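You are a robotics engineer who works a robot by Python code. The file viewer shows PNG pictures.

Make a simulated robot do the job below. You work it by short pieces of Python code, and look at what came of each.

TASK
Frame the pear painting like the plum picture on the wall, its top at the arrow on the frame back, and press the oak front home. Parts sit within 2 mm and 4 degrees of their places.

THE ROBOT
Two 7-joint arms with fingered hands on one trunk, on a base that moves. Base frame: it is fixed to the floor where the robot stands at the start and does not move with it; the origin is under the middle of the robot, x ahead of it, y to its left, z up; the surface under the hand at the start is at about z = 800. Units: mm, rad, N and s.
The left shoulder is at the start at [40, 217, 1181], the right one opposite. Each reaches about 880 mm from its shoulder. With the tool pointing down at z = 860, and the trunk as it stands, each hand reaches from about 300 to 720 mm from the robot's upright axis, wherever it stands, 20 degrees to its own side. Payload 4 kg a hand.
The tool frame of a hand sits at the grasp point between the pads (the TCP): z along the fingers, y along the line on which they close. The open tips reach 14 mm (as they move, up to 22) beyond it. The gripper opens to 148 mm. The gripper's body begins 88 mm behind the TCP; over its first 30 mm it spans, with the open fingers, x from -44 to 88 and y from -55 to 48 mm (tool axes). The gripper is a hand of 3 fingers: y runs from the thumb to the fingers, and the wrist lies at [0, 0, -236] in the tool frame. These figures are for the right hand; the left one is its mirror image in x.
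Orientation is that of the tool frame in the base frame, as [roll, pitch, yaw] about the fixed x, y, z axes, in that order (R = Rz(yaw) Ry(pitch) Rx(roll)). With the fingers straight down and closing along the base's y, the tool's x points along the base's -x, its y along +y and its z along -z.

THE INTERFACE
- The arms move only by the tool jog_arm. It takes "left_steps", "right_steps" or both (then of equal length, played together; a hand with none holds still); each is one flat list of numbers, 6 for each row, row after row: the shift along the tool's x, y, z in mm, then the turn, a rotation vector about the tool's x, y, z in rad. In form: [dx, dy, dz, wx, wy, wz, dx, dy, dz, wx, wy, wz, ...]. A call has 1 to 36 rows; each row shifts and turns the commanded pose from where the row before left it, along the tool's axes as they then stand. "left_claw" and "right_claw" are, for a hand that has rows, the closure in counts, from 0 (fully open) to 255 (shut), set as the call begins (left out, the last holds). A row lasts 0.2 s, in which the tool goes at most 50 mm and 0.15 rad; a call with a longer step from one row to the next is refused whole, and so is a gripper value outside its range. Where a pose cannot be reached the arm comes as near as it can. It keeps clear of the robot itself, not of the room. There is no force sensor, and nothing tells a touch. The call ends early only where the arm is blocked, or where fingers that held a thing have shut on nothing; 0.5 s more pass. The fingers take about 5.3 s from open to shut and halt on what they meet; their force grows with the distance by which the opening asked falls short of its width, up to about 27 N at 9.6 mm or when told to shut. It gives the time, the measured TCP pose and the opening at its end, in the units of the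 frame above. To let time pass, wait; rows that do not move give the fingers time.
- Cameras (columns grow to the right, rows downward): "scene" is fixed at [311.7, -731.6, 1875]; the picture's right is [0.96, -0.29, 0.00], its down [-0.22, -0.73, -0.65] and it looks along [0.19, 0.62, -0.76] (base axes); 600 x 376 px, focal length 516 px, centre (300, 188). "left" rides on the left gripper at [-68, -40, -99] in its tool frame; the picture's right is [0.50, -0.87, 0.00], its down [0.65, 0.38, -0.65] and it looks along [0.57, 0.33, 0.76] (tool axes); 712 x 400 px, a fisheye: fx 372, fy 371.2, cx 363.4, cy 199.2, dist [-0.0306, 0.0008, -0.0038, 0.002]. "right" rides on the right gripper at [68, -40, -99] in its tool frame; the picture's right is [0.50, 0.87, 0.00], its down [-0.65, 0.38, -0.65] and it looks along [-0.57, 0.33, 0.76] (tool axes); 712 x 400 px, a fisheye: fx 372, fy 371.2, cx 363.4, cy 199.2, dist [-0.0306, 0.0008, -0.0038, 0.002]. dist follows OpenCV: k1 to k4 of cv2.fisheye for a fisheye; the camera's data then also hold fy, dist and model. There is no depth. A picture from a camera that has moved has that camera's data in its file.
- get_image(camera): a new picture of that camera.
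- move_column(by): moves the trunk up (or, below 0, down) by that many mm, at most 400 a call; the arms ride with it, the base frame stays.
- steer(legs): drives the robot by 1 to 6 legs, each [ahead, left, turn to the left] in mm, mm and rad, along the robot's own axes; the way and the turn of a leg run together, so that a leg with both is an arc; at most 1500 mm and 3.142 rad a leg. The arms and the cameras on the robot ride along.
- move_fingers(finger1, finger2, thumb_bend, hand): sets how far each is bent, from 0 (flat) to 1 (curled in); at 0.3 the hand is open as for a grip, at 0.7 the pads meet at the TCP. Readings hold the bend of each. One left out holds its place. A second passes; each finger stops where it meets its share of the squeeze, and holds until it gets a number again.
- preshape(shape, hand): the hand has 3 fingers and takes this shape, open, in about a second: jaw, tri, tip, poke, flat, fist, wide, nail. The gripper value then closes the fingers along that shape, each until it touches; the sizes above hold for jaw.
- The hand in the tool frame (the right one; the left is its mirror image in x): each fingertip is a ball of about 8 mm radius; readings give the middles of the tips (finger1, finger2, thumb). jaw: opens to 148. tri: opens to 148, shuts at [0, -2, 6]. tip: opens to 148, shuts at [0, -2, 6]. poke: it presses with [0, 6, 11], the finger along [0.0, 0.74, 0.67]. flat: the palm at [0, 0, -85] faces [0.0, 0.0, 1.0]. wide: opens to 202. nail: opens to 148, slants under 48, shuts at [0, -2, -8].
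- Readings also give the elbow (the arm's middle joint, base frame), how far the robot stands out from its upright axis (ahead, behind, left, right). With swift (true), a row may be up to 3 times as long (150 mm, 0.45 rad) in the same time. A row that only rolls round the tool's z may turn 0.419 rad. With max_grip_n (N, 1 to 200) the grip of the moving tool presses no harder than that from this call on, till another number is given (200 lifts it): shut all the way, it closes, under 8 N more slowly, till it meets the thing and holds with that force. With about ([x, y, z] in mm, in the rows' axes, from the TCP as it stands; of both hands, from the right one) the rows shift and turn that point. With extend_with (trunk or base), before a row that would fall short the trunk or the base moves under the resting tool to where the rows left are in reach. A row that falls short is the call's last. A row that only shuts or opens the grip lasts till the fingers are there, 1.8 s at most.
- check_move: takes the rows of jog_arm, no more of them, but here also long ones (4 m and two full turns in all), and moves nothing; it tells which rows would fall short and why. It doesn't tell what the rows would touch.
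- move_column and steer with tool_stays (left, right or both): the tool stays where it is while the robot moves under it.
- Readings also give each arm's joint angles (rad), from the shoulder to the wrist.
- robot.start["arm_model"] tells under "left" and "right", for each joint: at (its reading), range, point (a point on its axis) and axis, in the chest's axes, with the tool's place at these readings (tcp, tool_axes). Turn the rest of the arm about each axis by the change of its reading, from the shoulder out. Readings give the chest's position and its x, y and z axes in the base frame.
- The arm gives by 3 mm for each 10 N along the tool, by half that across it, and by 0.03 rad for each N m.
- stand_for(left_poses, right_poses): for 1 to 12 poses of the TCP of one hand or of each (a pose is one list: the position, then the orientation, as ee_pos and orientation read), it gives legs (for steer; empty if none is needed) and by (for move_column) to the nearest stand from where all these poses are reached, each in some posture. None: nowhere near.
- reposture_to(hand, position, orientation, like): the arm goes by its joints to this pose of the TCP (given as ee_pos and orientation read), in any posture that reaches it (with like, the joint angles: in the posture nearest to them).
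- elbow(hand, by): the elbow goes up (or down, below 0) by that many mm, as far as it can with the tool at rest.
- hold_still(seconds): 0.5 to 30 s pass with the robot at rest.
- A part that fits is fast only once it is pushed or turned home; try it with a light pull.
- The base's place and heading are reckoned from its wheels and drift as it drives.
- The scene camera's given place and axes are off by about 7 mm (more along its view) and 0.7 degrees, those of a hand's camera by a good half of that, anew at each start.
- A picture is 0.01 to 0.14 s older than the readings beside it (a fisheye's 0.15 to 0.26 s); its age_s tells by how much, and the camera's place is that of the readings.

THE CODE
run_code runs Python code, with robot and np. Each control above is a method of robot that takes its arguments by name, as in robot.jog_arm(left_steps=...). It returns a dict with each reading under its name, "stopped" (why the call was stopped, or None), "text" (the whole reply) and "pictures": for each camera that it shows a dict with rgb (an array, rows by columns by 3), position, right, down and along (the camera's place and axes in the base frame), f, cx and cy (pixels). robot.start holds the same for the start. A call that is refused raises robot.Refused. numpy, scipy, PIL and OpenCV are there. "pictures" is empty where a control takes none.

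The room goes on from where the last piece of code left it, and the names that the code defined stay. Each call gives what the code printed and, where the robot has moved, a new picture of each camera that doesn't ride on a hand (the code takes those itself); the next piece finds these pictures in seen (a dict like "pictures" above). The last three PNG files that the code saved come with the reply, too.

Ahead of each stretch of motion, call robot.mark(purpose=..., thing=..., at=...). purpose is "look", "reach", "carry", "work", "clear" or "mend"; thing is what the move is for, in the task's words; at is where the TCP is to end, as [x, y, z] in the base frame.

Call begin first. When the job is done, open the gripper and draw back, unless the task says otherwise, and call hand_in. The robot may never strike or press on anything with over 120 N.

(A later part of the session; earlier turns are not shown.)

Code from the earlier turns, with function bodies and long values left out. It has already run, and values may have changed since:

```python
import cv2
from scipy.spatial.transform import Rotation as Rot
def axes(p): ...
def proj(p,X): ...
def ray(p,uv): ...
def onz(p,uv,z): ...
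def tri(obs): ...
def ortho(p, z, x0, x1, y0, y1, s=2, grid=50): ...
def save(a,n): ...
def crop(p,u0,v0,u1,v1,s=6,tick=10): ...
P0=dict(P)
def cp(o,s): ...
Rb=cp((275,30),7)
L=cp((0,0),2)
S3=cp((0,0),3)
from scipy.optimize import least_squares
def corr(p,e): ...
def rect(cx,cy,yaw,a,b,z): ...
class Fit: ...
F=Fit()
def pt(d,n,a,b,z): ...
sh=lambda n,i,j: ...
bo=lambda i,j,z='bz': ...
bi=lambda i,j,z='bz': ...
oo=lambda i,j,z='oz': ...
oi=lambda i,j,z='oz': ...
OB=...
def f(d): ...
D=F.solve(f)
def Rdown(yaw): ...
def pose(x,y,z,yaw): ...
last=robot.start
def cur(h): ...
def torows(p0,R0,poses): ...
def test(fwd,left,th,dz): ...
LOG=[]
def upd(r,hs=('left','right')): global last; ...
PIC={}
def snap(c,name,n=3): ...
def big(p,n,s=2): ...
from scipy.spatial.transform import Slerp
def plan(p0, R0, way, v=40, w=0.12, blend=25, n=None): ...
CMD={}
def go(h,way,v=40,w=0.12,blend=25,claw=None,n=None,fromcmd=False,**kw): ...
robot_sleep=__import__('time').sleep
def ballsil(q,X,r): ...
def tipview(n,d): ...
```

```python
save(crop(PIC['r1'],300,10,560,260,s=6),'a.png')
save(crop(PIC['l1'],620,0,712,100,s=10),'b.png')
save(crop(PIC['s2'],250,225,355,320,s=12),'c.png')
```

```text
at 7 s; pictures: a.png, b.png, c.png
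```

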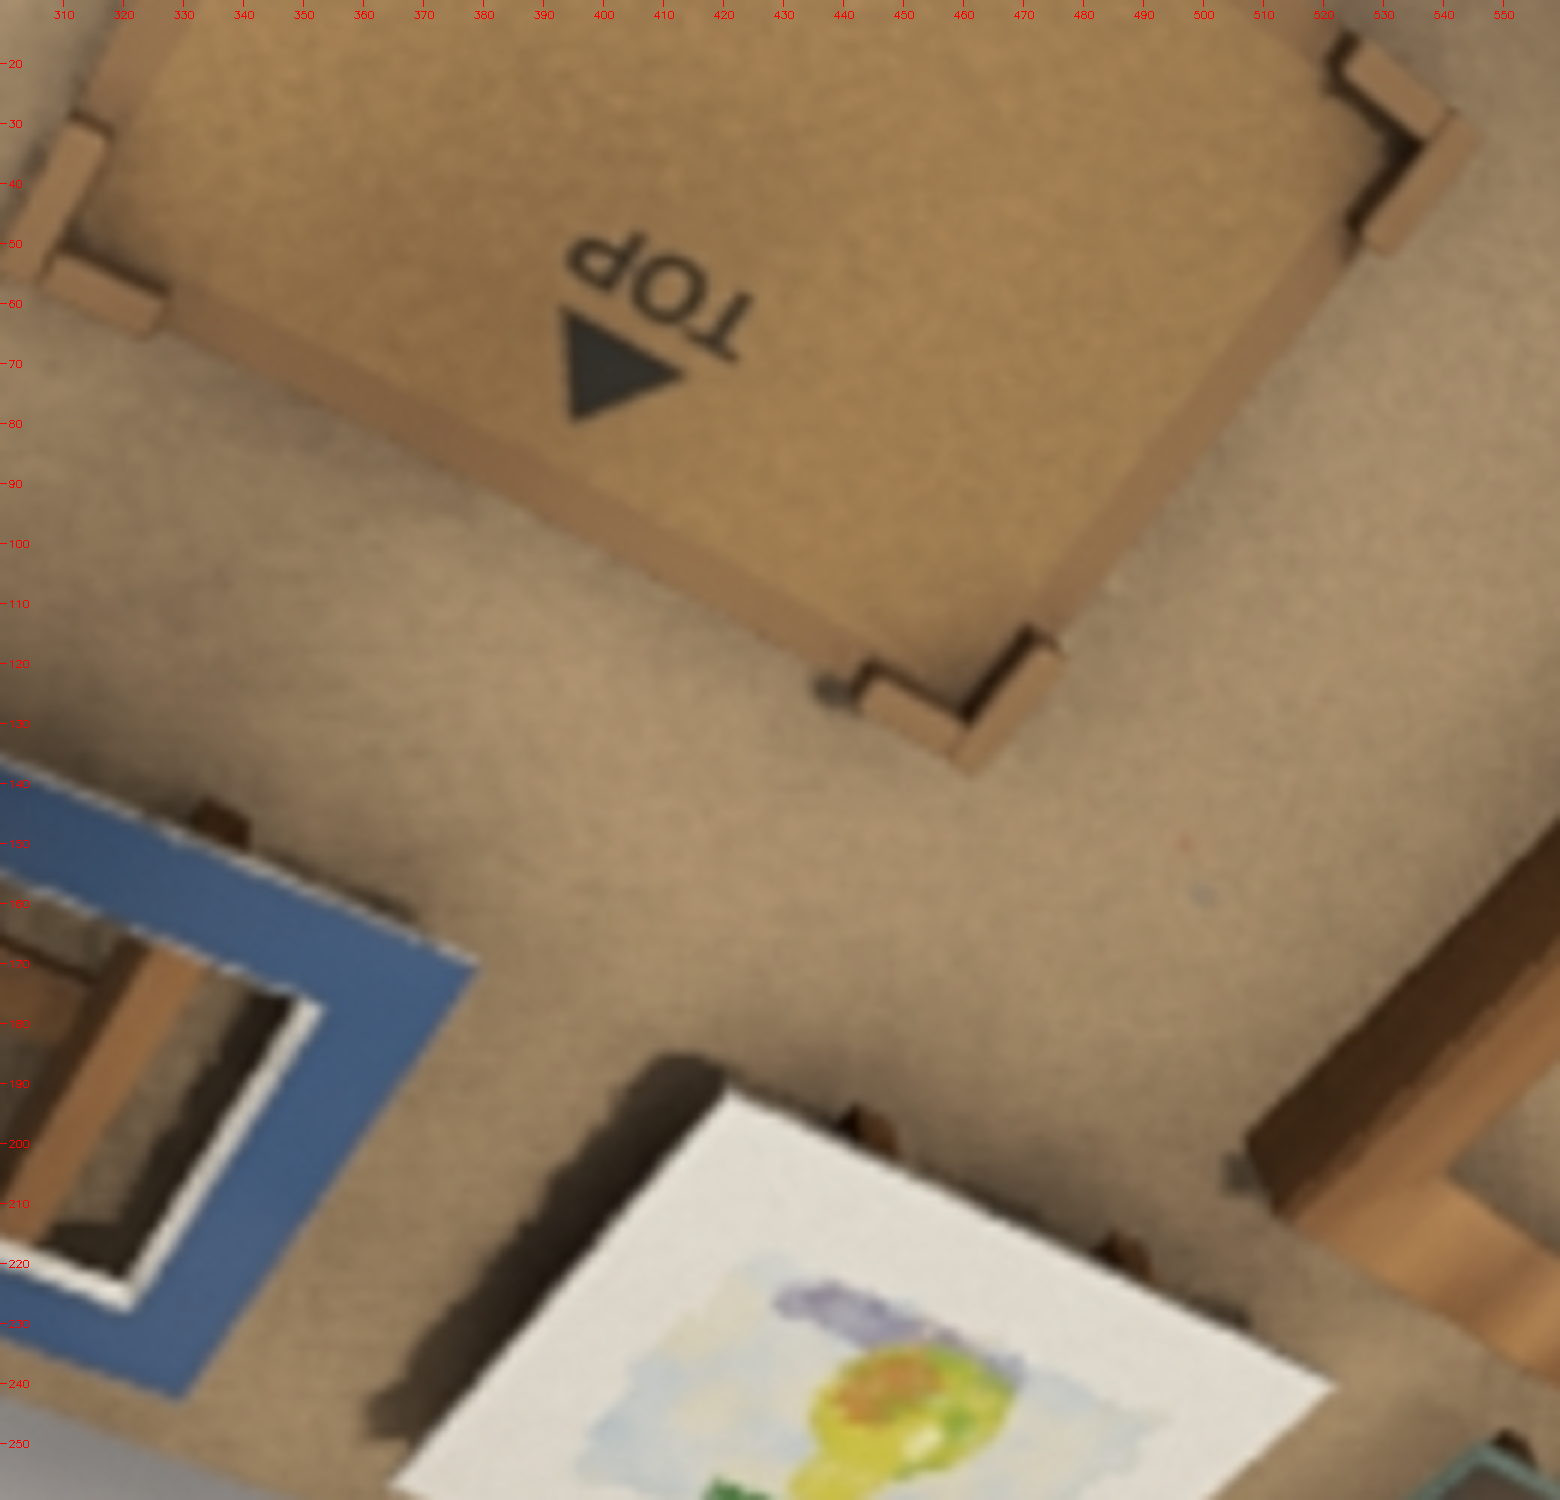

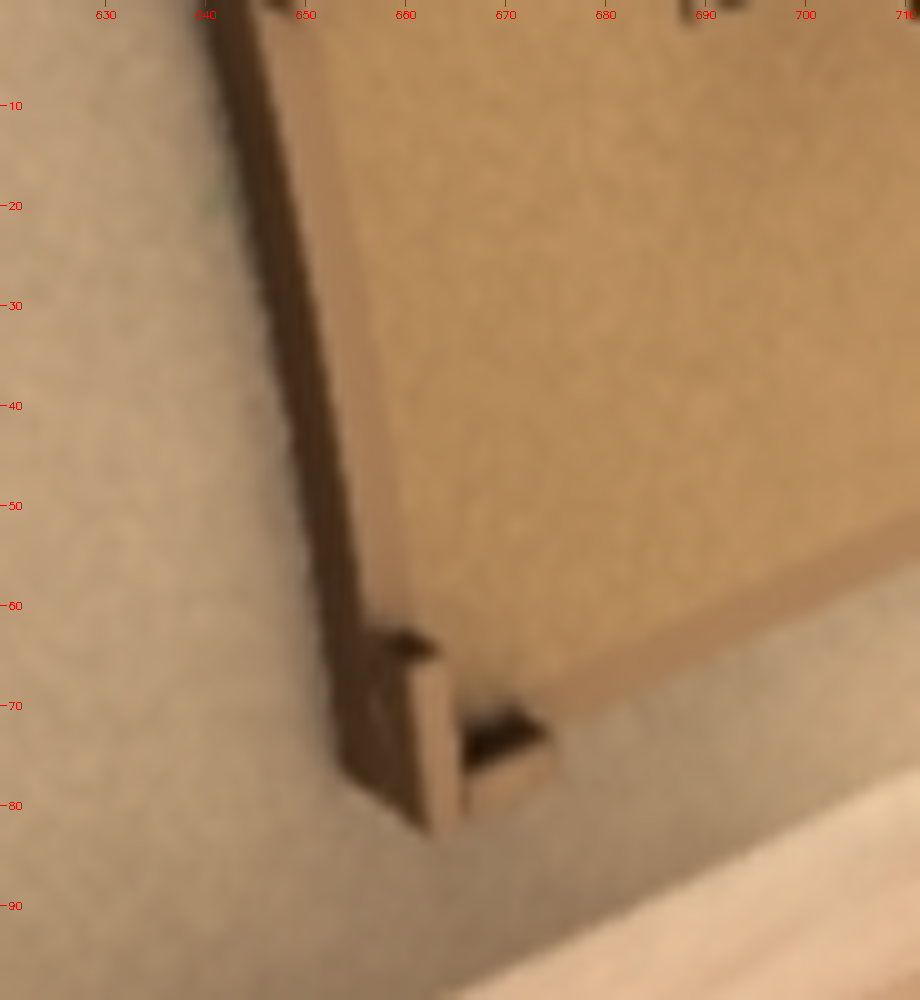

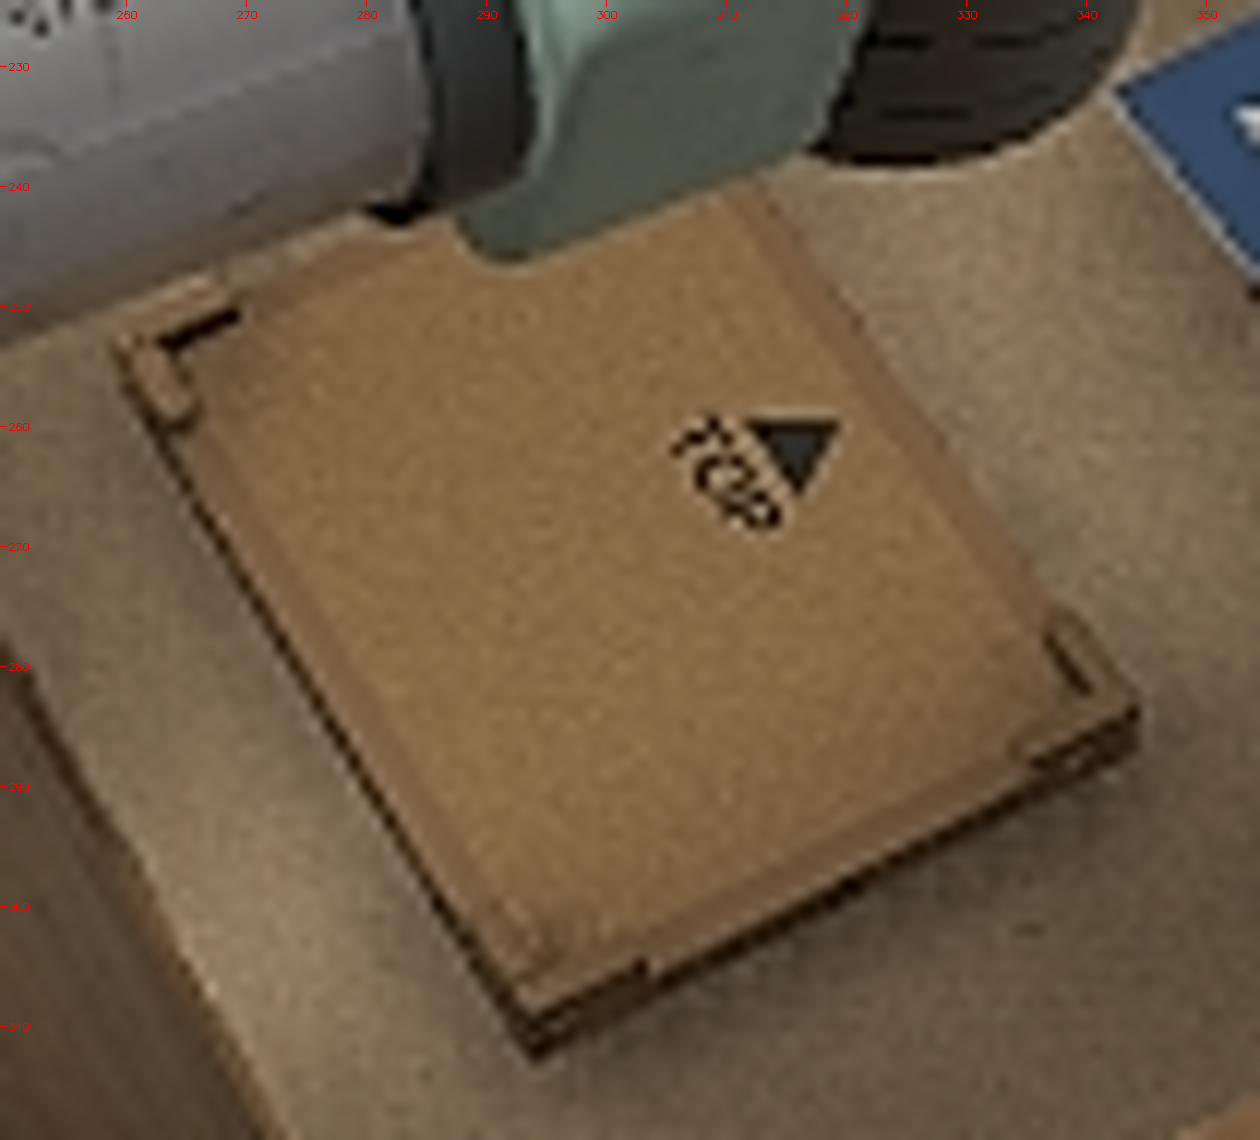

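```python
from scipy.ndimage import map_coordinates, gaussian_filter1d
MP={'right':np.array([68.2,-39.5,-99.]),'left':np.array([-68.2,-39.5,-99.])}
def _o(A): U,_,Vt=np.linalg.svd(np.array(A)); return U@Vt
MA={'right':_o([[.5,.866,0],[-.655,.3782,-.6542],[-.5666,.3271,.7563]]),'left':_o([[.5,-.866,0],[.655,.3782,-.6542],[.5666,.3271,.7563]])}
def tcpof(p):
    R=Rot.from_matrix(_o(axes(p)).T@MA[p['cam']]); return p['position']-R.apply(MP[p['cam']]),R
def rays(p,uv):
    uv=np.atleast_2d(uv)
    if p.get('model')=='fisheye':
        x=(uv[:,0]-p['cx'])/p['f']; y=(uv[:,1]-p['cy'])/p['fy']; td=np.maximum(np.hypot(x,y),1e-9); th=td; k=p['dist']
        for i in range(12): th=td/(1+k[0]*th**2+k[1]*th**4+k[2]*th**6+k[3]*th**8)
        return np.stack([x/td*np.sin(th),y/td*np.sin(th),np.cos(th)],1)
    d=np.stack([(uv[:,0]-p['cx'])/p['f'],(uv[:,1]-p['cy'])/p['f'],np.ones(len(uv))],1); return d/np.linalg.norm(d,axis=1)[:,None]
def cam(d,n):
    p=PIC[n]; q=corr(p,[d[f"{p['cam']}{i}"]+d.get(f'{n}_{i}',0) for i in range(6)])
    if n in('r0','l0'):
        R=Rot.from_euler('z',d.get('oda',0)); q['position']=R.apply(q['position'])+[d.get('odx',0),d.get('ody',0),0]
        for k in('right','down','along'): q[k]=R.apply(q[k])
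    return q
def toolcam(d,h):
    q=dict(P0[h]);q['position']=MP[h];q['right'],q['down'],q['along']=MA[h]; return corr(q,[d[f'{h}{i}'] for i in range(6)])
def findedge(img,uv,nrm,rng,wv=None):
    s=np.arange(-rng-1.5,rng+1.51,0.25); pts=uv[None]+s[:,None]*nrm[None]; tg=np.array([-nrm[1],nrm[0]])
    pr=np.mean([[map_coordinates(img[...,c],[pts[:,1]+o*tg[1],pts[:,0]+o*tg[0]],order=1,mode='nearest') for c in range(3)] for o in(-1.5,-.5,.5,1.5)],0)
    g=gaussian_filter1d(pr,2.5,axis=1,order=1)*4
    m=np.linalg.norm(g,axis=0) if wv is None else np.asarray(wv)@g
    m=m[6:-6];s=s[6:-6];i=int(np.argmax(m))
    if i==0 or i==len(m)-1: return None,0
    o=0.5*(m[i-1]-m[i+1])/(m[i-1]-2*m[i]+m[i+1]-1e-9)
    return uv+(s[i]+o*.25)*nrm,m[i]
def tipsil(n,c,adir,r0,span=70):
    img=PIC[n]['rgb'].astype(float);out=[]
    for a in np.radians(np.linspace(adir-span,adir+span,15)):
        nr=np.array([np.sin(a),-np.cos(a)]);e,m=findedge(img,np.array(c)+r0*nr,nr,7,wv=[1,-.5,-.3])
        if e is not None and m>5: out.append(e)
    return np.array(out)
TS=[]
for n,k,c,a,r0 in [('r0',0,(594,76),-30,25),('r0',1,(372,304),0,18),('r0',2,(157,68),35,26),
 ('r2',0,(622,73),-30,25),('r2',1,(371,321),0,18),('r2',2,(126,63),35,26),
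 ('r1',0,(670,72),-20,25),('r1',1,(371,351),0,17),('r1',2,(71,62),35,26),
 ('l1',0,(160,94),30,25),('l1',1,(369,311),0,18),('l1',2,(582,96),-30,25)]:
    e=tipsil(n,c,a,r0);TS.append((n,k,rays(PIC[n],e),e))
R1=cp((300,10),6);L1=cp((620,0),10);S2=cp((250,225),12)
OB2=[({'scene':'s0','right':'r0','left':'l0'}[c],uv,g) for c,uv,g in OB if not(c=='left' and uv[1]<170 and 340<uv[0]<470 and (abs(uv[0]-462)<1 or abs(uv[0]-346)<1))]
ar=lambda k:(lambda d: pt(d,'b',d['a1'] if k==0 else d['a0'],k*d['aw'],d['b0']))
OB2+=[('r0',Rb(681,1000),ar(0)),('r0',Rb(778,938),ar(1)),('r0',Rb(638,900),ar(-1)),
('r1',R1(572,426),ar(0)),('r1',R1(688,374),ar(1)),('r1',R1(560,303),ar(-1)),
('s2',S2(842,420),ar(0)),('s2',S2(742,420),ar(1)),('s2',S2(799,500),ar(-1)),
('s2',S2(535,1062),bo(-1,-1,'tz')),('s2',S2(1140,703),bo(1,-1)),('s2',S2(527,1020),bo(-1,-1)),('s2',S2(153,341),bi(-1,1)),
('r1',R1(1424,146),bi(-1,1)),('r1',R1(968,726),bi(1,1)),('r1',R1(1478,133),bo(-1,1)),('r1',R1(972,777),bo(1,1)),('r1',R1(58,250),bi(1,-1)),
('l1',L1(465,777),bi(-1,1)),('l1',L1(428,841),bo(-1,1)),('l1',L1(339,771),bo(-1,1,'tz')),
('r1',R1(1243,1140),oo(1,-1,'tz')),('r1',L(1236,165),oo(-1,-1,'tz')),('r1',R1(1447,1175),oi(1,-1)),('r1',L(1166,470),oi(1,1)),('r1',L(1249,241),oi(-1,-1)),
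('l1',L(872,83),oi(1,1)),('l1',L(972,310),oi(-1,1)),('l1',L(1071,4),oi(1,-1)),
('r2',L(989,93),oo(1,-1,'tz')),('r2',L(1149,110),oi(1,-1)),
('s1',S3(697,674),oo(-1,-1,'tz')),('s1',S3(811,491),oi(1,1)),('s1',S3(665,546),oi(-1,1)),
('r1',L(975,597),sh('g',1,-1)),('r1',L(1096,502),sh('g',-1,-1)),('r1',L(1197,561),sh('g',-1,1)),('r1',L(1092,638),sh('g',1,1)),
('r2',L(926,580),sh('g',1,-1)),('r2',L(1178,370),sh('g',-1,-1)),('r2',L(1138,659),sh('g',1,1)),
('r2',L(355,352),sh('p',1,-1)),('r2',L(818,544),sh('p',1,1)),('r2',L(1076,292),sh('p',-1,1)),
('r1',R1(729,1089),sh('p',-1,-1)),('r1',R1(1338,1386),sh('p',-1,1)),('r1',R1(389,1486),sh('p',1,-1)),('r1',L(928,583),sh('p',1,1)),
('r1',R1(481,968),sh('m',-1,1)),('r1',R1(182,1402),sh('m',1,1)),('r1',L(405,392),sh('m',1,-1)),('r1',L(456,218),sh('m',-1,-1)),
]
ED=[]   # (pic, rays, uv, fA, fB, sigma)
EXTRA=[('a1',52,10),('a0',37,10),('aw',11,5),('tr',9,1),('tdz',0,0.5),('odx',0,5),('ody',0,5),('oda',0,.008)]
def solve(show=True):
    global D,FF
    G=Fit()
    for n_,x,s in zip(F.n,F.x0,F.sg):
        if n_[:-1] in('left','right'): s=3 if int(n_[-1])<3 else .006
        G.add(n_,x,s)
    for e in EXTRA: G.add(*e)
    names=sorted({o[0] for o in OB2}|{o[0] for o in ED})
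    for n in names:
        if n[0]!='s':
            for i in range(6): G.add(f'{n}_{i}',0,.4 if i<3 else .0012)
    memo={}
    def gc(d,n):
        key=(n,)+tuple(d[f"{PIC[n]['cam']}{i}"]+d.get(f'{n}_{i}',0) for i in range(6))+(d['odx'],d['ody'],d['oda'])
        if key not in memo: memo[key]=cam(d,n)
        return memo[key]
    def f(d):
        C={n:gc(d,n) for n in names}
        X=np.array([g(d) for n,uv,g in OB2]); U=np.array([uv for n,uv,g in OB2]); N_=np.array([n for n,uv,g in OB2]); r=np.zeros_like(U)
        for n in names:
            m=N_==n
            if m.any(): r[m]=(proj(C[n],X[m])-U[m])/0.5
        r=[r.ravel()]
        TC={h:toolcam(d,h) for h in MP}
        for n,k,ry,e in TS:
            q=TC[PIC[n]['cam']];c=axes(q)@(PIC[n]['tips'][k]+[0,0,d['tdz']]-q['position']);L_=np.linalg.norm(c)
            r.append((np.sin(np.arccos(ry@c/L_))*L_-d['tr'])/1.0)
        for n,ry,uv,fa,fb,sg in ED:
            q=C[n];nn=axes(q)@np.cross(fa(d)-q['position'],fb(d)-q['position']);r.append(ry@nn/np.linalg.norm(nn)*q['f']/sg)
        return np.concatenate(r)
    D=G.solve(f);FF=G
    if show: print('; '.join(f"{k}={G.d[k]:.4f}±{G.sd[k]:.4f}" if abs(G.sd[k])<0.03 else f"{k}={G.d[k]:.1f}±{G.sd[k]:.1f}" for k in G.n if '_' not in k)); print('rms',np.sqrt(np.mean(G.res**2)))
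    r=G.res[:2*len(OB2)].reshape(-1,2)*.5
    print('big',[(i,OB2[i][0],OB2[i][1].round(0).tolist(),r[i].round(1).tolist()) for i in range(len(r)) if np.abs(r[i]).max()>1.3])
solve()
save(np.vstack([tipview(n,D) for n in ['r0','r2','r1','l1']]),'a.png')
print([ (n,[round(D[f'{n}_{i}'],4) for i in range(6)]) for n in ['r0','r1','r2','l0','l1']])
```

```text
scene0=-1.6±3.6; scene1=5.2±3.9; scene2=-7.2±2.8; scene3=-0.0012±0.0028; scene4=0.0024±0.0026; scene5=0.0142±0.0024; left0=-1.2±0.5; left1=-4.7±0.7; left2=-3.2±0.6; left3=-0.0035±0.0027; left4=-0.0094±0.0028; left5=-0.0056±0.0018; right0=-4.5±0.3; right1=2.2±0.5; right2=2.8±0.5; right3=0.0010±0.0015; right4=0.0004±0.0016; right5=-0.0089±0.0013; px=656.0±0.5; py=87.5±0.5; pa=0.2099±0.0023; mx=700.4±0.7; my=-117.7±0.5; ma=0.2349±0.0028; gx=612.8±0.6; gy=293.3±0.9; ga=0.1803±0.0029; bx=496.7±0.5; by=-114.3±0.5; ba=0.2091±0.0021; ox=453.4±0.5; oy=170.0±0.6; oa=0.1694±0.0025; tx=287.4±1.2; ty=336.6±2.0; ta=0.2±0.2; sw=59.8±0.2; sl=80.1±0.2; sz=830.3±0.9; bw=67.8±0.3; bl=87.6±0.3; bz=820.7±1.1; gw=6.9±0.2; b0=812.4±1.3; ow=80.7±0.3; ol=99.8±0.3; oz=820.8±0.9; om=26.8±0.2; tz=800.4±1.0; a1=52.2±0.5; a0=36.2±0.4; aw=11.1±0.3; tr=8.6±0.2; tdz=0.0±0.5; odx=0.2±0.7; ody=1.2±1.0; oda=-0.0065±0.0016
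rms 0.9691253634754681
big []
[('r0', [np.float64(-0.231), np.float64(-0.188), np.float64(0.084), np.float64(0.0004), np.float64(-0.0007), np.float64(-0.0014)]), ('r1', [np.float64(0.0896), np.float64(-0.033), np.float64(0.1607), np.float64(0.0004), np.float64(0.0007), np.float64(0.0007)]), ('r2', [np.float64(0.1994), np.float64(0.2592), np.float64(-0.2042), np.float64(-0.0008), np.float64(0.0002), np.float64(0.0001)]), ('l0', [np.float64(-0.1961), np.float64(0.2477), np.float64(-0.0396), np.float64(-0.0007), np.float64(-0.001), np.float64(0.001)]), ('l1', [np.float64(0.219), np.float64(-0.2955), np.float64(0.0299), np.float64(0.0009), np.float64(0.0006), np.float64(-0.0009)])]
at 7 s; pictures: a.png
```

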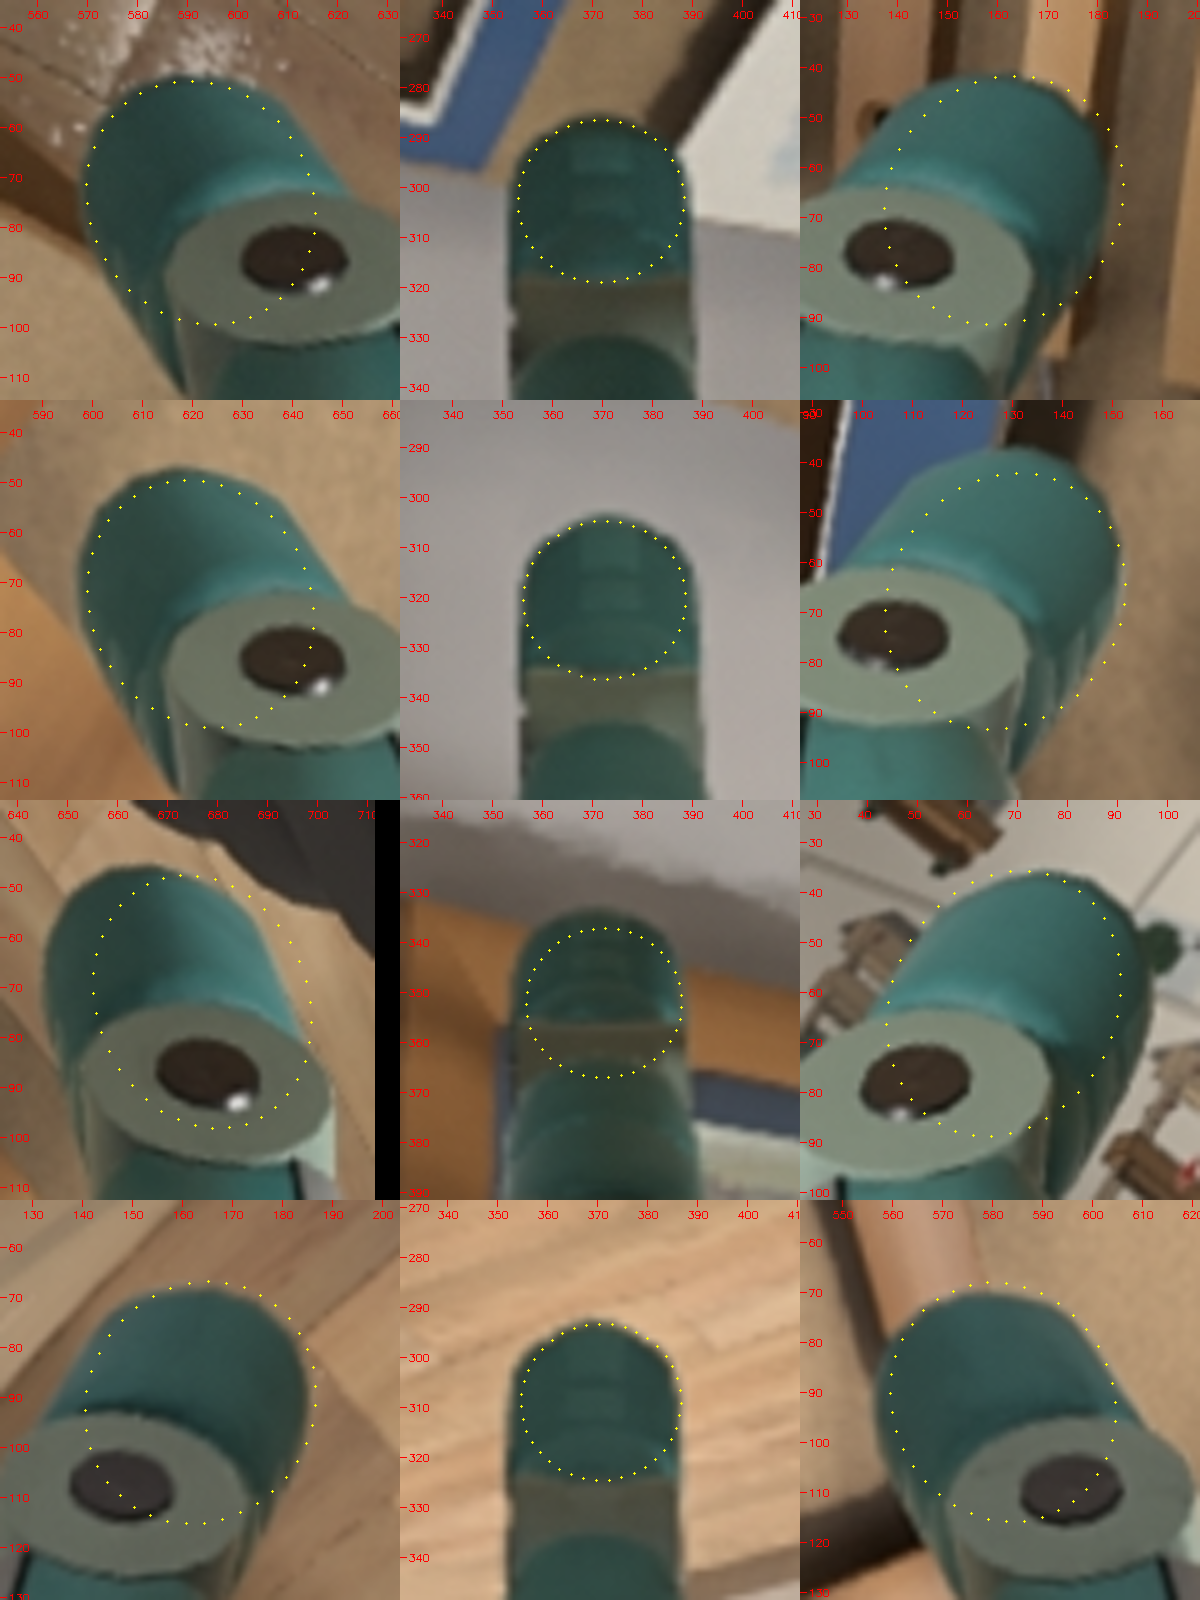

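```python
TS=[t for t in TS if t[0]!='r1']
solve()
q=toolcam(D,'right')
def fj(uv,ang,sgn,w=10.5):
    e=np.array([np.cos(ang),np.sin(ang),0]);n=np.array([-e[1],e[0],0])*sgn;d=ray(q,uv)
    t=(w-q['position']@n)/(d@n);X=q['position']+t*d;return np.round([X@e,X[2]],1)
for nm,a,b,c,d_ in [('r0',(1222,173),(1283,337),(281,155),(238,322)),('r2',(1281,172),(1332,342),(212,150),(201,324)),('r1',(1356,175),(1373,352),(99,156),(124,340))]:
    print(nm,'f1',fj(L(*a),np.pi/6,-1),fj(L(*b),np.pi/6,-1),'th',fj(L(*c),-np.pi/2,1),fj(L(*d_),-np.pi/2,1))
print(tcpof(PIC['r2'])[0],(tcpof(PIC['r2'])[1]*Rdown(0).inv()).as_euler('xyz'),CMD['right'][0])
```

```text
scene0=-1.3±3.6; scene1=6.0±3.9; scene2=-6.5±2.8; scene3=-0.0014±0.0029; scene4=0.0024±0.0026; scene5=0.0140±0.0024; left0=-0.8±0.5; left1=-4.8±0.7; left2=-3.0±0.6; left3=-0.0025±0.0027; left4=-0.0118±0.0029; left5=-0.0072±0.0019; right0=-4.7±0.3; right1=1.0±0.5; right2=4.8±0.5; right3=0.0004±0.0015; right4=0.0010±0.0016; right5=-0.0088±0.0014; px=656.5±0.6; py=88.0±0.5; pa=0.2100±0.0024; mx=700.9±0.8; my=-117.4±0.5; ma=0.2351±0.0029; gx=613.2±0.6; gy=294.1±0.9; ga=0.1801±0.0029; bx=497.0±0.5; by=-114.2±0.5; ba=0.2094±0.0021; ox=453.7±0.5; oy=170.1±0.6; oa=0.1701±0.0025; tx=287.5±1.2; ty=336.8±2.0; ta=0.2±0.2; sw=59.8±0.2; sl=80.2±0.2; sz=828.0±0.9; bw=67.7±0.3; bl=87.5±0.3; bz=818.8±1.1; gw=6.9±0.2; b0=810.5±1.3; ow=80.7±0.3; ol=99.8±0.3; oz=818.9±0.9; om=26.8±0.2; tz=798.4±1.0; a1=52.2±0.5; a0=36.2±0.4; aw=11.1±0.3; tr=8.8±0.2; tdz=-0.1±0.5; odx=0.2±0.7; ody=1.0±1.0; oda=-0.0064±0.0016
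rms 0.586084547797502
big []
r0 f1 [ 75.8 -16.9] [ 65.2 -47.2] th [ 76.9 -17.9] [ 65.3 -47. ]
r2 f1 [ 83.1 -21.8] [ 69.7 -50.7] th [ 85.1 -23. ] [ 68.5 -49.4]
r1 f1 [ 92.1 -28.5] [ 73.1 -54.2] th [ 97.  -33.2] [ 74.2 -55.4]
[625.38105537  75.79880656 886.10118972] [-0.00053119  0.00114233  0.21729951] [627.24267748  76.56214379 885.        ]
at 7 s; pictures: none, as the robot has not moved
```

```python
import time
EST={}
def look(h,n,wait=0.6):
    time.sleep(wait); p=snap(h,n); EST[h]=tcpof(p); t,R=EST[h]
    print(n,'tcp',t.round(1),(R*Rdown(0).inv()).as_euler('xyz').round(4)); return p
def go(h,way,v=40,w=0.12,blend=25,claw=None,n=None,start=None,**kw):
    p0,R0=start or EST[h]
    rows=torows(p0,R0,plan(p0,R0,way,v,w,blend,n))
    c=robot.check_move(**{h+'_steps':rows})
    if not c['text'].startswith('every row'): raise RuntimeError('NOT MOVED '+c['text'])
    a={h+'_steps':rows}
    if claw is not None: a[h+'_claw']=claw
    r=upd(robot.jog_arm(**a,**kw),[h]); EST[h]=(np.asarray(way[-1][0],float),way[-1][1])
    p,R=cur(h); print('err',(p-way[-1][0]).round(1),(R*way[-1][1].inv()).as_rotvec().round(4)); return r
def drawpoly(im,q,Xs,col,s=2,close=True,o=(0,0)):
    Xs=np.array(Xs);n=len(Xs)
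    for i in range(n if close else n-1):
        t=np.linspace(0,1,25)[:,None];uv=(proj(q,Xs[i]*(1-t)+Xs[(i+1)%n]*t)-o+.5)*s
        for a in uv:
            if np.abs(a).max()<5000: cv2.circle(im,(int(a[0]),int(a[1])),1,col,-1)
def up(p,s=2): return cv2.resize(p['rgb'],None,fx=s,fy=s,interpolation=cv2.INTER_CUBIC)
CN=[(1,1),(1,-1),(-1,-1),(-1,1)]
EST['right']=tcpof(PIC['r2'])
Rg=Rdown(D['pa'])
robot.mark(purpose='reach',thing='pear painting',at=pt(D,'p',0,-9.8,837).tolist())
go('right',[(pt(D,'p',0,-9.8,858),Rg),(pt(D,'p',0,-9.8,837),Rg)],v=18,blend=10)
p=look('right','r3');im=up(p);drawpoly(im,cam(D,'r3'),[sh('p',*c)(D) for c in CN],(255,0,0));save(im,'a.png')
```

```text
t 8.5 stopped None base [83.5, -47.5, 0.191] chest [88.6, -49.1, 1180.6]
right [659.6  78.9 838.2] rpy [-0.0006  0.      0.2156] gap 162.7 bend [0.23, 0.23, 0.19] tips [[79.6, 45.1, 1.7], [-78.7, 44.5, 1.4], [-0.3, -91.5, 1.1]] q [1.346, -0.01, -1.477, 0.915, -2.382, 1.82, 1.89]
err [1.1 0.5 1.2] [-0.0006 -0.0001  0.0056]
r3 tcp [660.7  79.6 838.8] [0.0006 0.0013 0.2165]
at 8 s; pictures: scene, a.png
```

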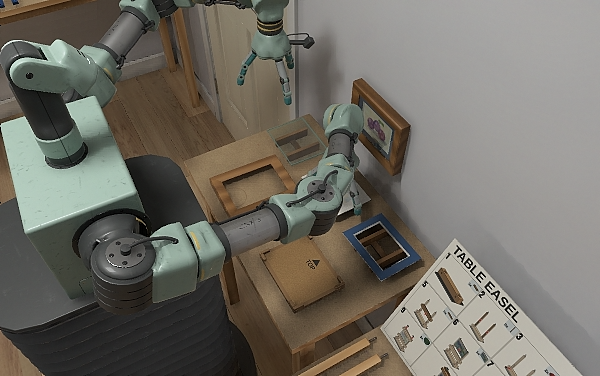

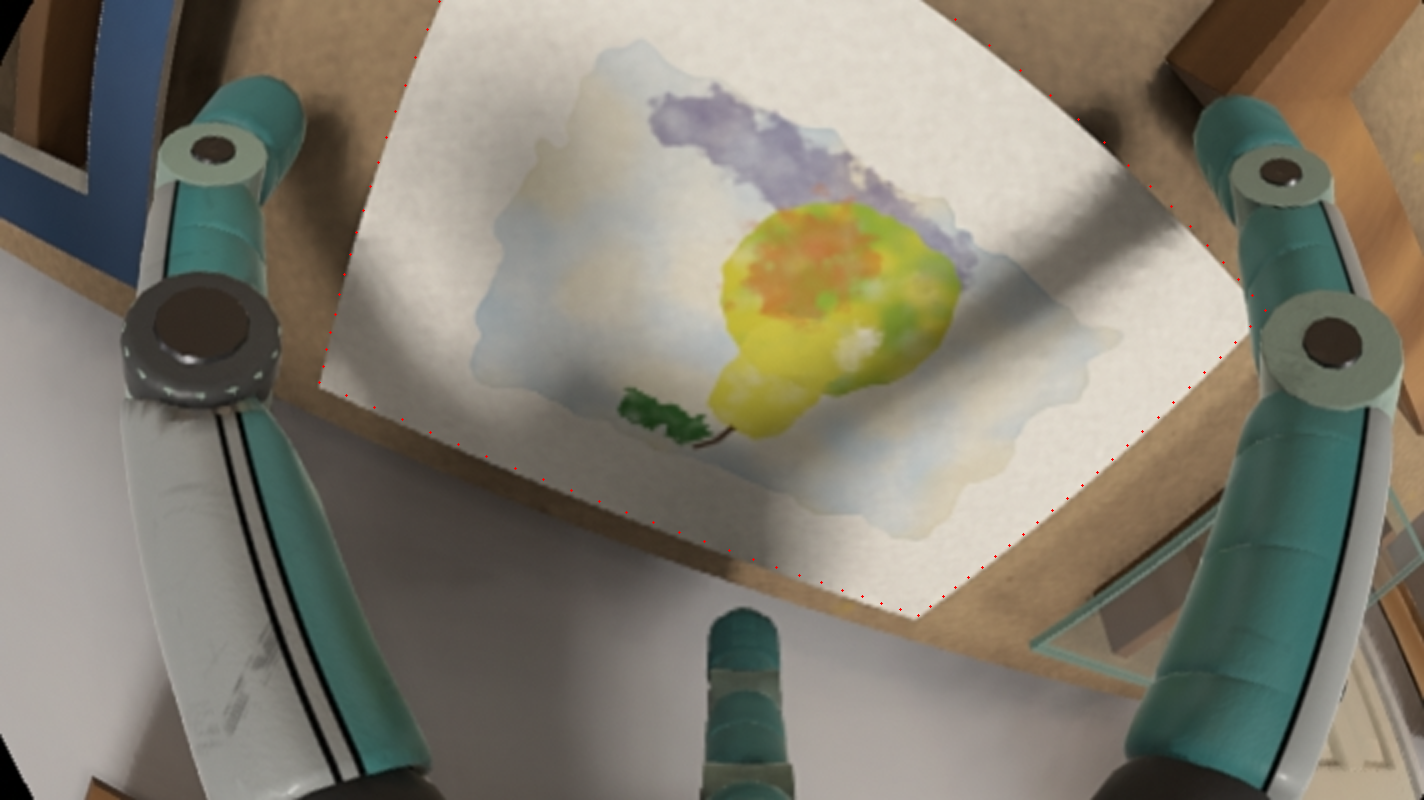

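```python
def fingermask(p,grow=2.5):
    q=toolcam(D,p['cam']);m=np.zeros(p['rgb'].shape[:2],np.uint8)
    for t in p['tips']:
        R_=np.hypot(t[0],t[1]);e=np.array([t[0],t[1],0])/R_
        j3=(np.interp(R_,[60,82,91,109],[58,76.3,84,97]),np.interp(R_,[60,82,91,109],[-10,-17.4,-22.4,-33]));j2=(np.interp(R_,[60,82,91,109],[56,65,69,75]),np.interp(R_,[60,82,91,109],[-41,-47,-50,-55.4]))
        ch=[(t,9),(e*j3[0]+[0,0,j3[1]],12),(e*j2[0]+[0,0,j2[1]],14),(e*33+[0,0,-95],12)]
        for (a,ra),(b,rb) in zip(ch[:-1],ch[1:]):
            for s in np.linspace(0,1,8):
                cv2.fillConvexPoly(m,np.clip(ballsil(q,a*(1-s)+b*s,ra*(1-s)+rb*s+grow),-3000,3000).astype(np.int32),1)
    return m
def edgepts(p,q,A,B,rng=4,thr=4,mask=None,wv=None,inside=None,step=5,trim=3):
    img=p['rgb'].astype(float);A=np.asarray(A,float);B=np.asarray(B,float)
    t=np.linspace(0,1,200)[:,None];uv=proj(q,A*(1-t)+B*t);s=np.r_[0,np.cumsum(np.linalg.norm(np.diff(uv,axis=0),axis=1))];out=[]
    H,W=img.shape[:2]
    for si in np.arange(trim,s[-1]-trim+1e-6,step):
        i=min(np.searchsorted(s,si),198);u=uv[i]
        if not(5<u[0]<W-6 and 5<u[1]<H-6): continue
        if mask is not None and mask[int(u[1]),int(u[0])]: continue
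        tg=uv[i+1]-uv[i];tg/=np.linalg.norm(tg);nr=np.array([-tg[1],tg[0]])
        if inside is not None:
            X=A*(1-t[i])+B*t[i]
            if (proj(q,X+(inside-X)*.01)-u)@nr<0: nr=-nr
        e,m=findedge(img,u,nr,rng,wv)
        if e is not None and m>thr: out.append(e)
    return np.array(out).reshape(-1,2)
def fitrect(n,x0,hw,hl,wv=None,inner=None,rngs=(8,3,2),sg=(5,5,5,.05,.05,.05),edges=range(4),draw='a.png',wvi=None):
    # pose of a rectangle's top face in the tool frame
    p=PIC[n];q=toolcam(D,p['cam']);m=fingermask(p);x=np.array(x0,float);sg=np.array(sg)
    def cs(x,hw,hl): return Rot.from_rotvec(x[3:]).apply([[a*hw,b*hl,0] for a,b in CN])+x[:3]
    dims=[(hw,hl,wv)]+([(inner[0],inner[1],wvi)] if inner else [])
    for rng in rngs:
        E=[]
        for a,b,w_ in dims:
            c=cs(x,a,b)
            for i in edges:
                e=edgepts(p,q,c[i],c[(i+1)%4],rng,mask=m,wv=w_,inside=x[:3])
                if len(e): E.append((a,b,i,e,rays(p,e)))
        def f(y):
            r=[]
            for a,b,i,e,ry in E:
                c=cs(y,a,b);nn=axes(q)@np.cross(c[i]-q['position'],c[(i+1)%4]-q['position']);r.append(ry@nn/np.linalg.norm(nn)*372)
            return np.concatenate(r+[(y-x0)/sg])
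        o=least_squares(f,x,loss='soft_l1',f_scale=.5,x_scale=sg);x=o.x
    print(n,'in tool',x[:3].round(2),x[3:].round(4),'n',[len(e[3]) for e in E],'med res',np.median(np.abs(o.fun)).round(2))
    if draw:
        im=up(p)
        for a,b,_ in dims: drawpoly(im,q,cs(x,a,b),(255,0,0))
        save(im,draw)
    return x
def toworld(n,x):
    t,R=tcpof(PIC[n]);return t+R.apply(x[:3]),R*Rot.from_rotvec(x[3:])
x=fitrect('r3',[0,10,10,0,0,0],59.8,80.1,wv=[.5,.6,.6])
X,R=toworld('r3',x);print(X,(R*Rdown(0).inv()).as_euler('xyz'))
x2=fitrect('r2',[-33,5,58,0,0,0],59.8,80.1,wv=[.5,.6,.6],draw=None)
X,R=toworld('r2',x2);print(X,(R*Rdown(0).inv()).as_euler('xyz'))
for n,x_ in [('r3',x),('r2',x2)]:
    x_=fitrect(n,x_,60,80,wv=[.5,.6,.6],draw=None);X,R=toworld(n,x_);print(X,(R*Rdown(0).inv()).as_euler('xyz'))
```

```text
r3 in tool [ 1.64  9.51 10.13] [ 0.0014 -0.0073  0.0106] n [28, 35, 58, 35] med res 0.11
[657.02911797  88.49336282 828.70857134] [-0.00078763 -0.00602443  0.20592854]
r2 in tool [-32.43   4.68  57.91] [ 0.0029 -0.007   0.0105] n [52, 36, 50, 36] med res 0.11
[655.98494265  87.31994956 828.1482714 ] [-0.00335827 -0.00590686  0.20684021]
r3 in tool [ 1.45  9.35 10.15] [-0.001  -0.0027  0.0091] n [28, 35, 57, 35] med res 0.07
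[657.24756623  88.38409143 828.68922198] [ 0.00162929 -0.00138311  0.20735557]
r2 in tool [-32.55   4.58  57.89] [ 0.001  -0.0021  0.0097] n [52, 36, 50, 36] med res 0.08
[656.12563403  87.24262899 828.16723396] [-0.00155212 -0.00096907  0.20759518]
at 8 s; pictures: a.png
```

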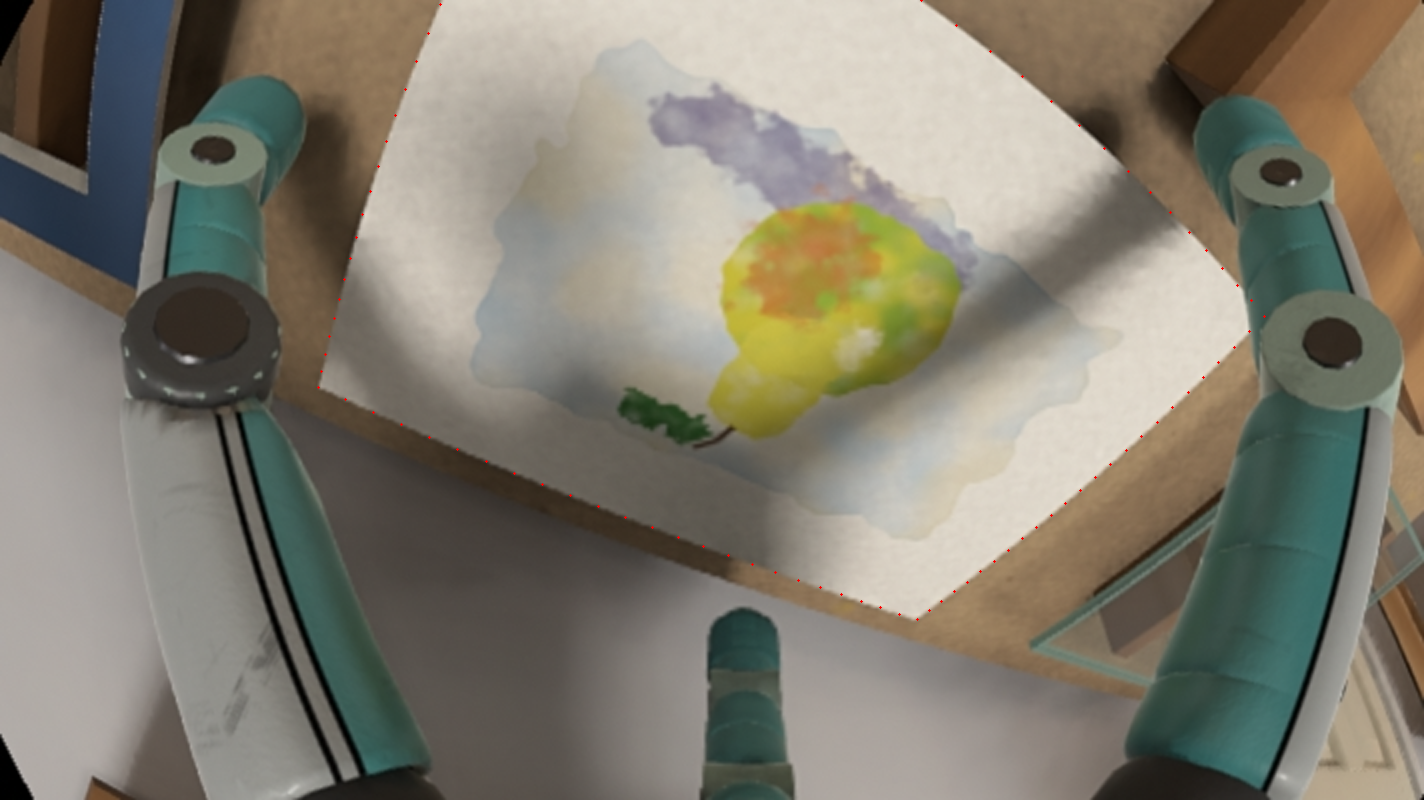

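```python
upd(robot.jog_arm(right_steps=[1.2,-.3,1.5,0,0,.008]+[0]*6*4,right_claw=90,max_grip_n=7),['right'])
p=look('right','r4');x=fitrect('r4',[0,10,9,0,0,0],60,80,wv=[.5,.6,.6]);X,R=toworld('r4',x);print(X,(R*Rdown(0).inv()).as_euler('xyz'))
```

```text
t 10.6 stopped None base [83.5, -47.5, 0.191] chest [88.5, -49.0, 1180.6]
right [659.7  78.2 837.4] rpy [-0.0026  0.003   0.2066] gap 139.2 bend [0.34, 0.34, 0.32] tips [[65.9, 34.5, 7.2], [-65.4, 34.9, 6.0], [0.4, -77.8, 7.4]] q [1.342, -0.009, -1.477, 0.92, -2.386, 1.82, 1.902]
r4 tcp [659.9  77.8 836.6] [-0.0029  0.0018  0.2089]
r4 in tool [-0.19  8.34  8.22] [-0.003  -0.0039  0.0051] n [20, 9, 44, 23] med res 0.07
[658.36092579  85.93502528 828.31750013] [ 1.47963873e-05 -2.12792723e-03  2.03742618e-01]
at 11 s; pictures: scene, a.png
```

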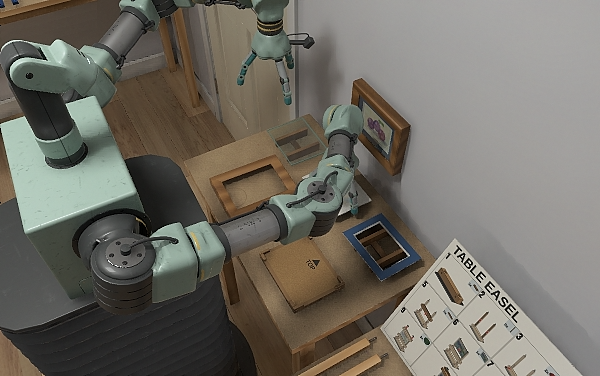

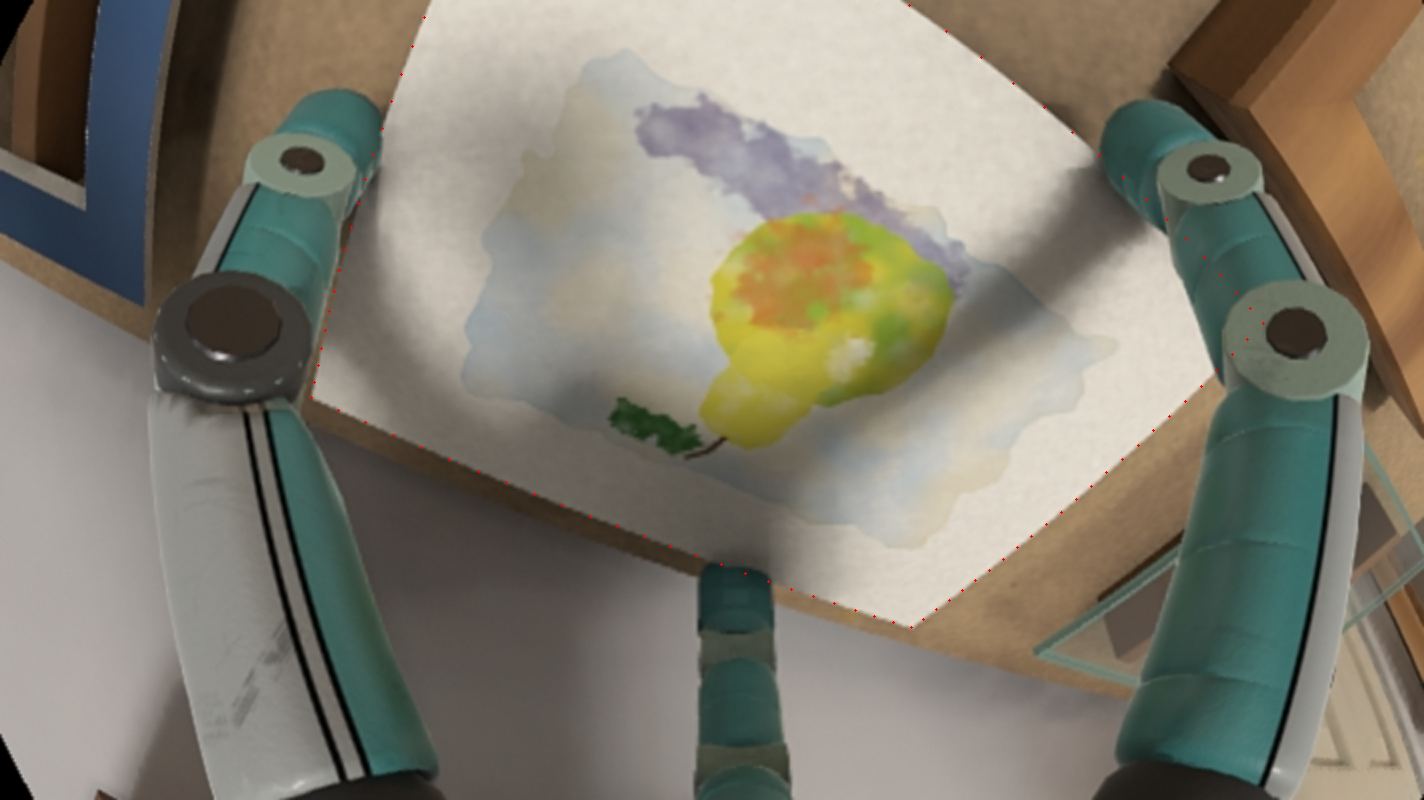

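```python
robot.mark(purpose='carry',thing='pear painting',at=pt(D,'b',0,-8.3,827).tolist())
t,R=EST['right']
go('right',[(t+[-2,0,20],R)],n=3)
p=look('right','r5',.3);x=fitrect('r5',[0,8.3,8.5,0,0,0],60,80,wv=[.5,.6,.6]);X,R=toworld('r5',x);print(X,(R*Rdown(0).inv()).as_euler('xyz'))
```

```text
t 11.9 stopped None base [83.5, -47.5, 0.191] chest [88.7, -49.0, 1180.6]
right [657.1  79.6 854.8] rpy [-0.0026  0.003   0.2066] gap 138.8 bend [0.34, 0.34, 0.32] tips [[66.6, 34.6, 6.1], [-66.0, 35.0, 5.6], [0.4, -77.8, 7.4]] q [1.374, 0.002, -1.478, 0.958, -2.375, 1.854, 1.911]
err [-0.8  1.8 -1.8] [ 0.0001  0.0013 -0.0023]
r5 tcp [657.8  78.  854.9] [-0.0018  0.0011  0.2082]
r5 in tool [-0.34  8.4   8.46] [-0.0098 -0.0024  0.0035] n [21, 9, 35, 24] med res 0.05
[656.37750475  86.31299301 846.37792599] [ 0.00803274 -0.00126329  0.20472646]
at 12 s; pictures: scene, a.png
```

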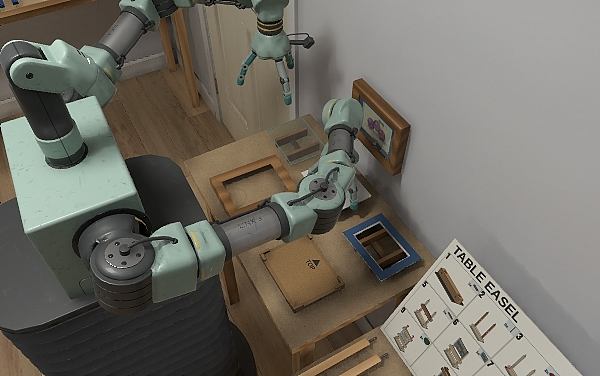

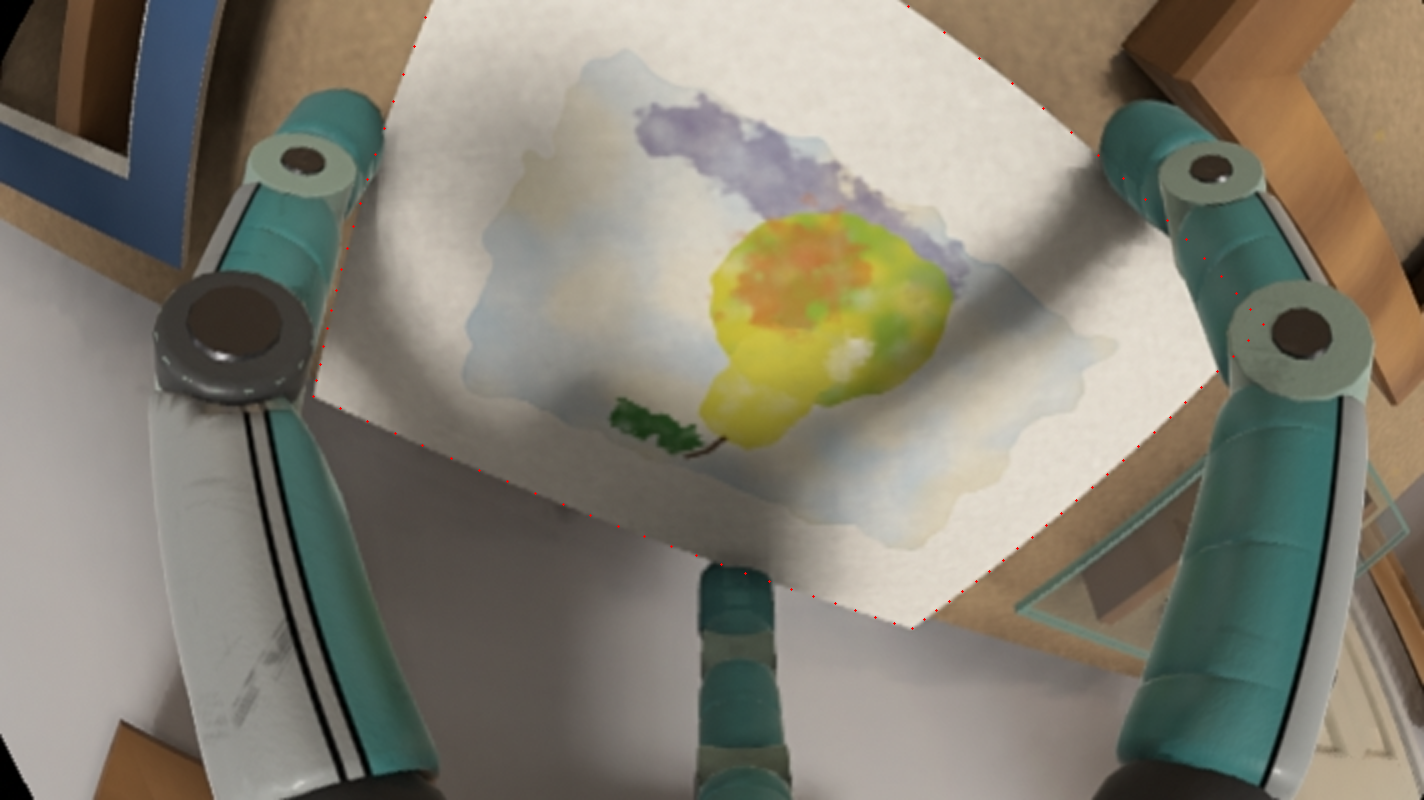

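```python
def tcp_for(x,X,yaw):
    R=Rdown(yaw)*Rot.from_rotvec(x[3:]).inv(); return np.asarray(X)-R.apply(x[:3]),R
xs=x.copy(); xs[3:5]*=.5
T,R=tcp_for(xs,pt(D,'b',0,0,826),D['ba']-.001)
t,R0=EST['right']
go('right',[(t+[-25,-25,12],R),(T+[0,0,26],R),(T,R)],v=28,blend=18)
p=look('right','r6');x=fitrect('r6',x,60,80,wv=[.5,.6,.6],draw=None);X,R=toworld('r6',x);print(X,(R*Rdown(0).inv()).as_euler('xyz'))
save(up(p),'a.png');save(crop(snap('left','l2'),600,0,712,120,s=8),'b.png')
```

```text
t 15.7 stopped None base [83.5, -47.5, 0.191] chest [87.5, -49.8, 1180.0]
right [ 497.6 -123.1  837.1] rpy [-0.0026  0.003   0.2066] gap 137.9 bend [0.34, 0.34, 0.32] tips [[65.9, 36.4, 5.6], [-66.0, 36.3, 7.4], [-0.5, -77.5, 6.0]] q [1.194, 0.665, -1.47, 2.126, -2.541, 1.969, 2.342]
err [-0.9 -0.6  2.6] [ 0.0019  0.0022 -0.0053]
r6 tcp [ 498.1 -122.8  836.4] [-0.0016  0.0022  0.2072]
r6 in tool [-0.24  8.5   8.57] [-0.     -0.0085  0.0045] n [22, 10, 43, 25] med res 0.05
[ 496.61231078 -114.47173885  827.80076939] [-0.00157893 -0.00634042  0.20267331]
at 16 s; pictures: scene, a.png, b.png
```

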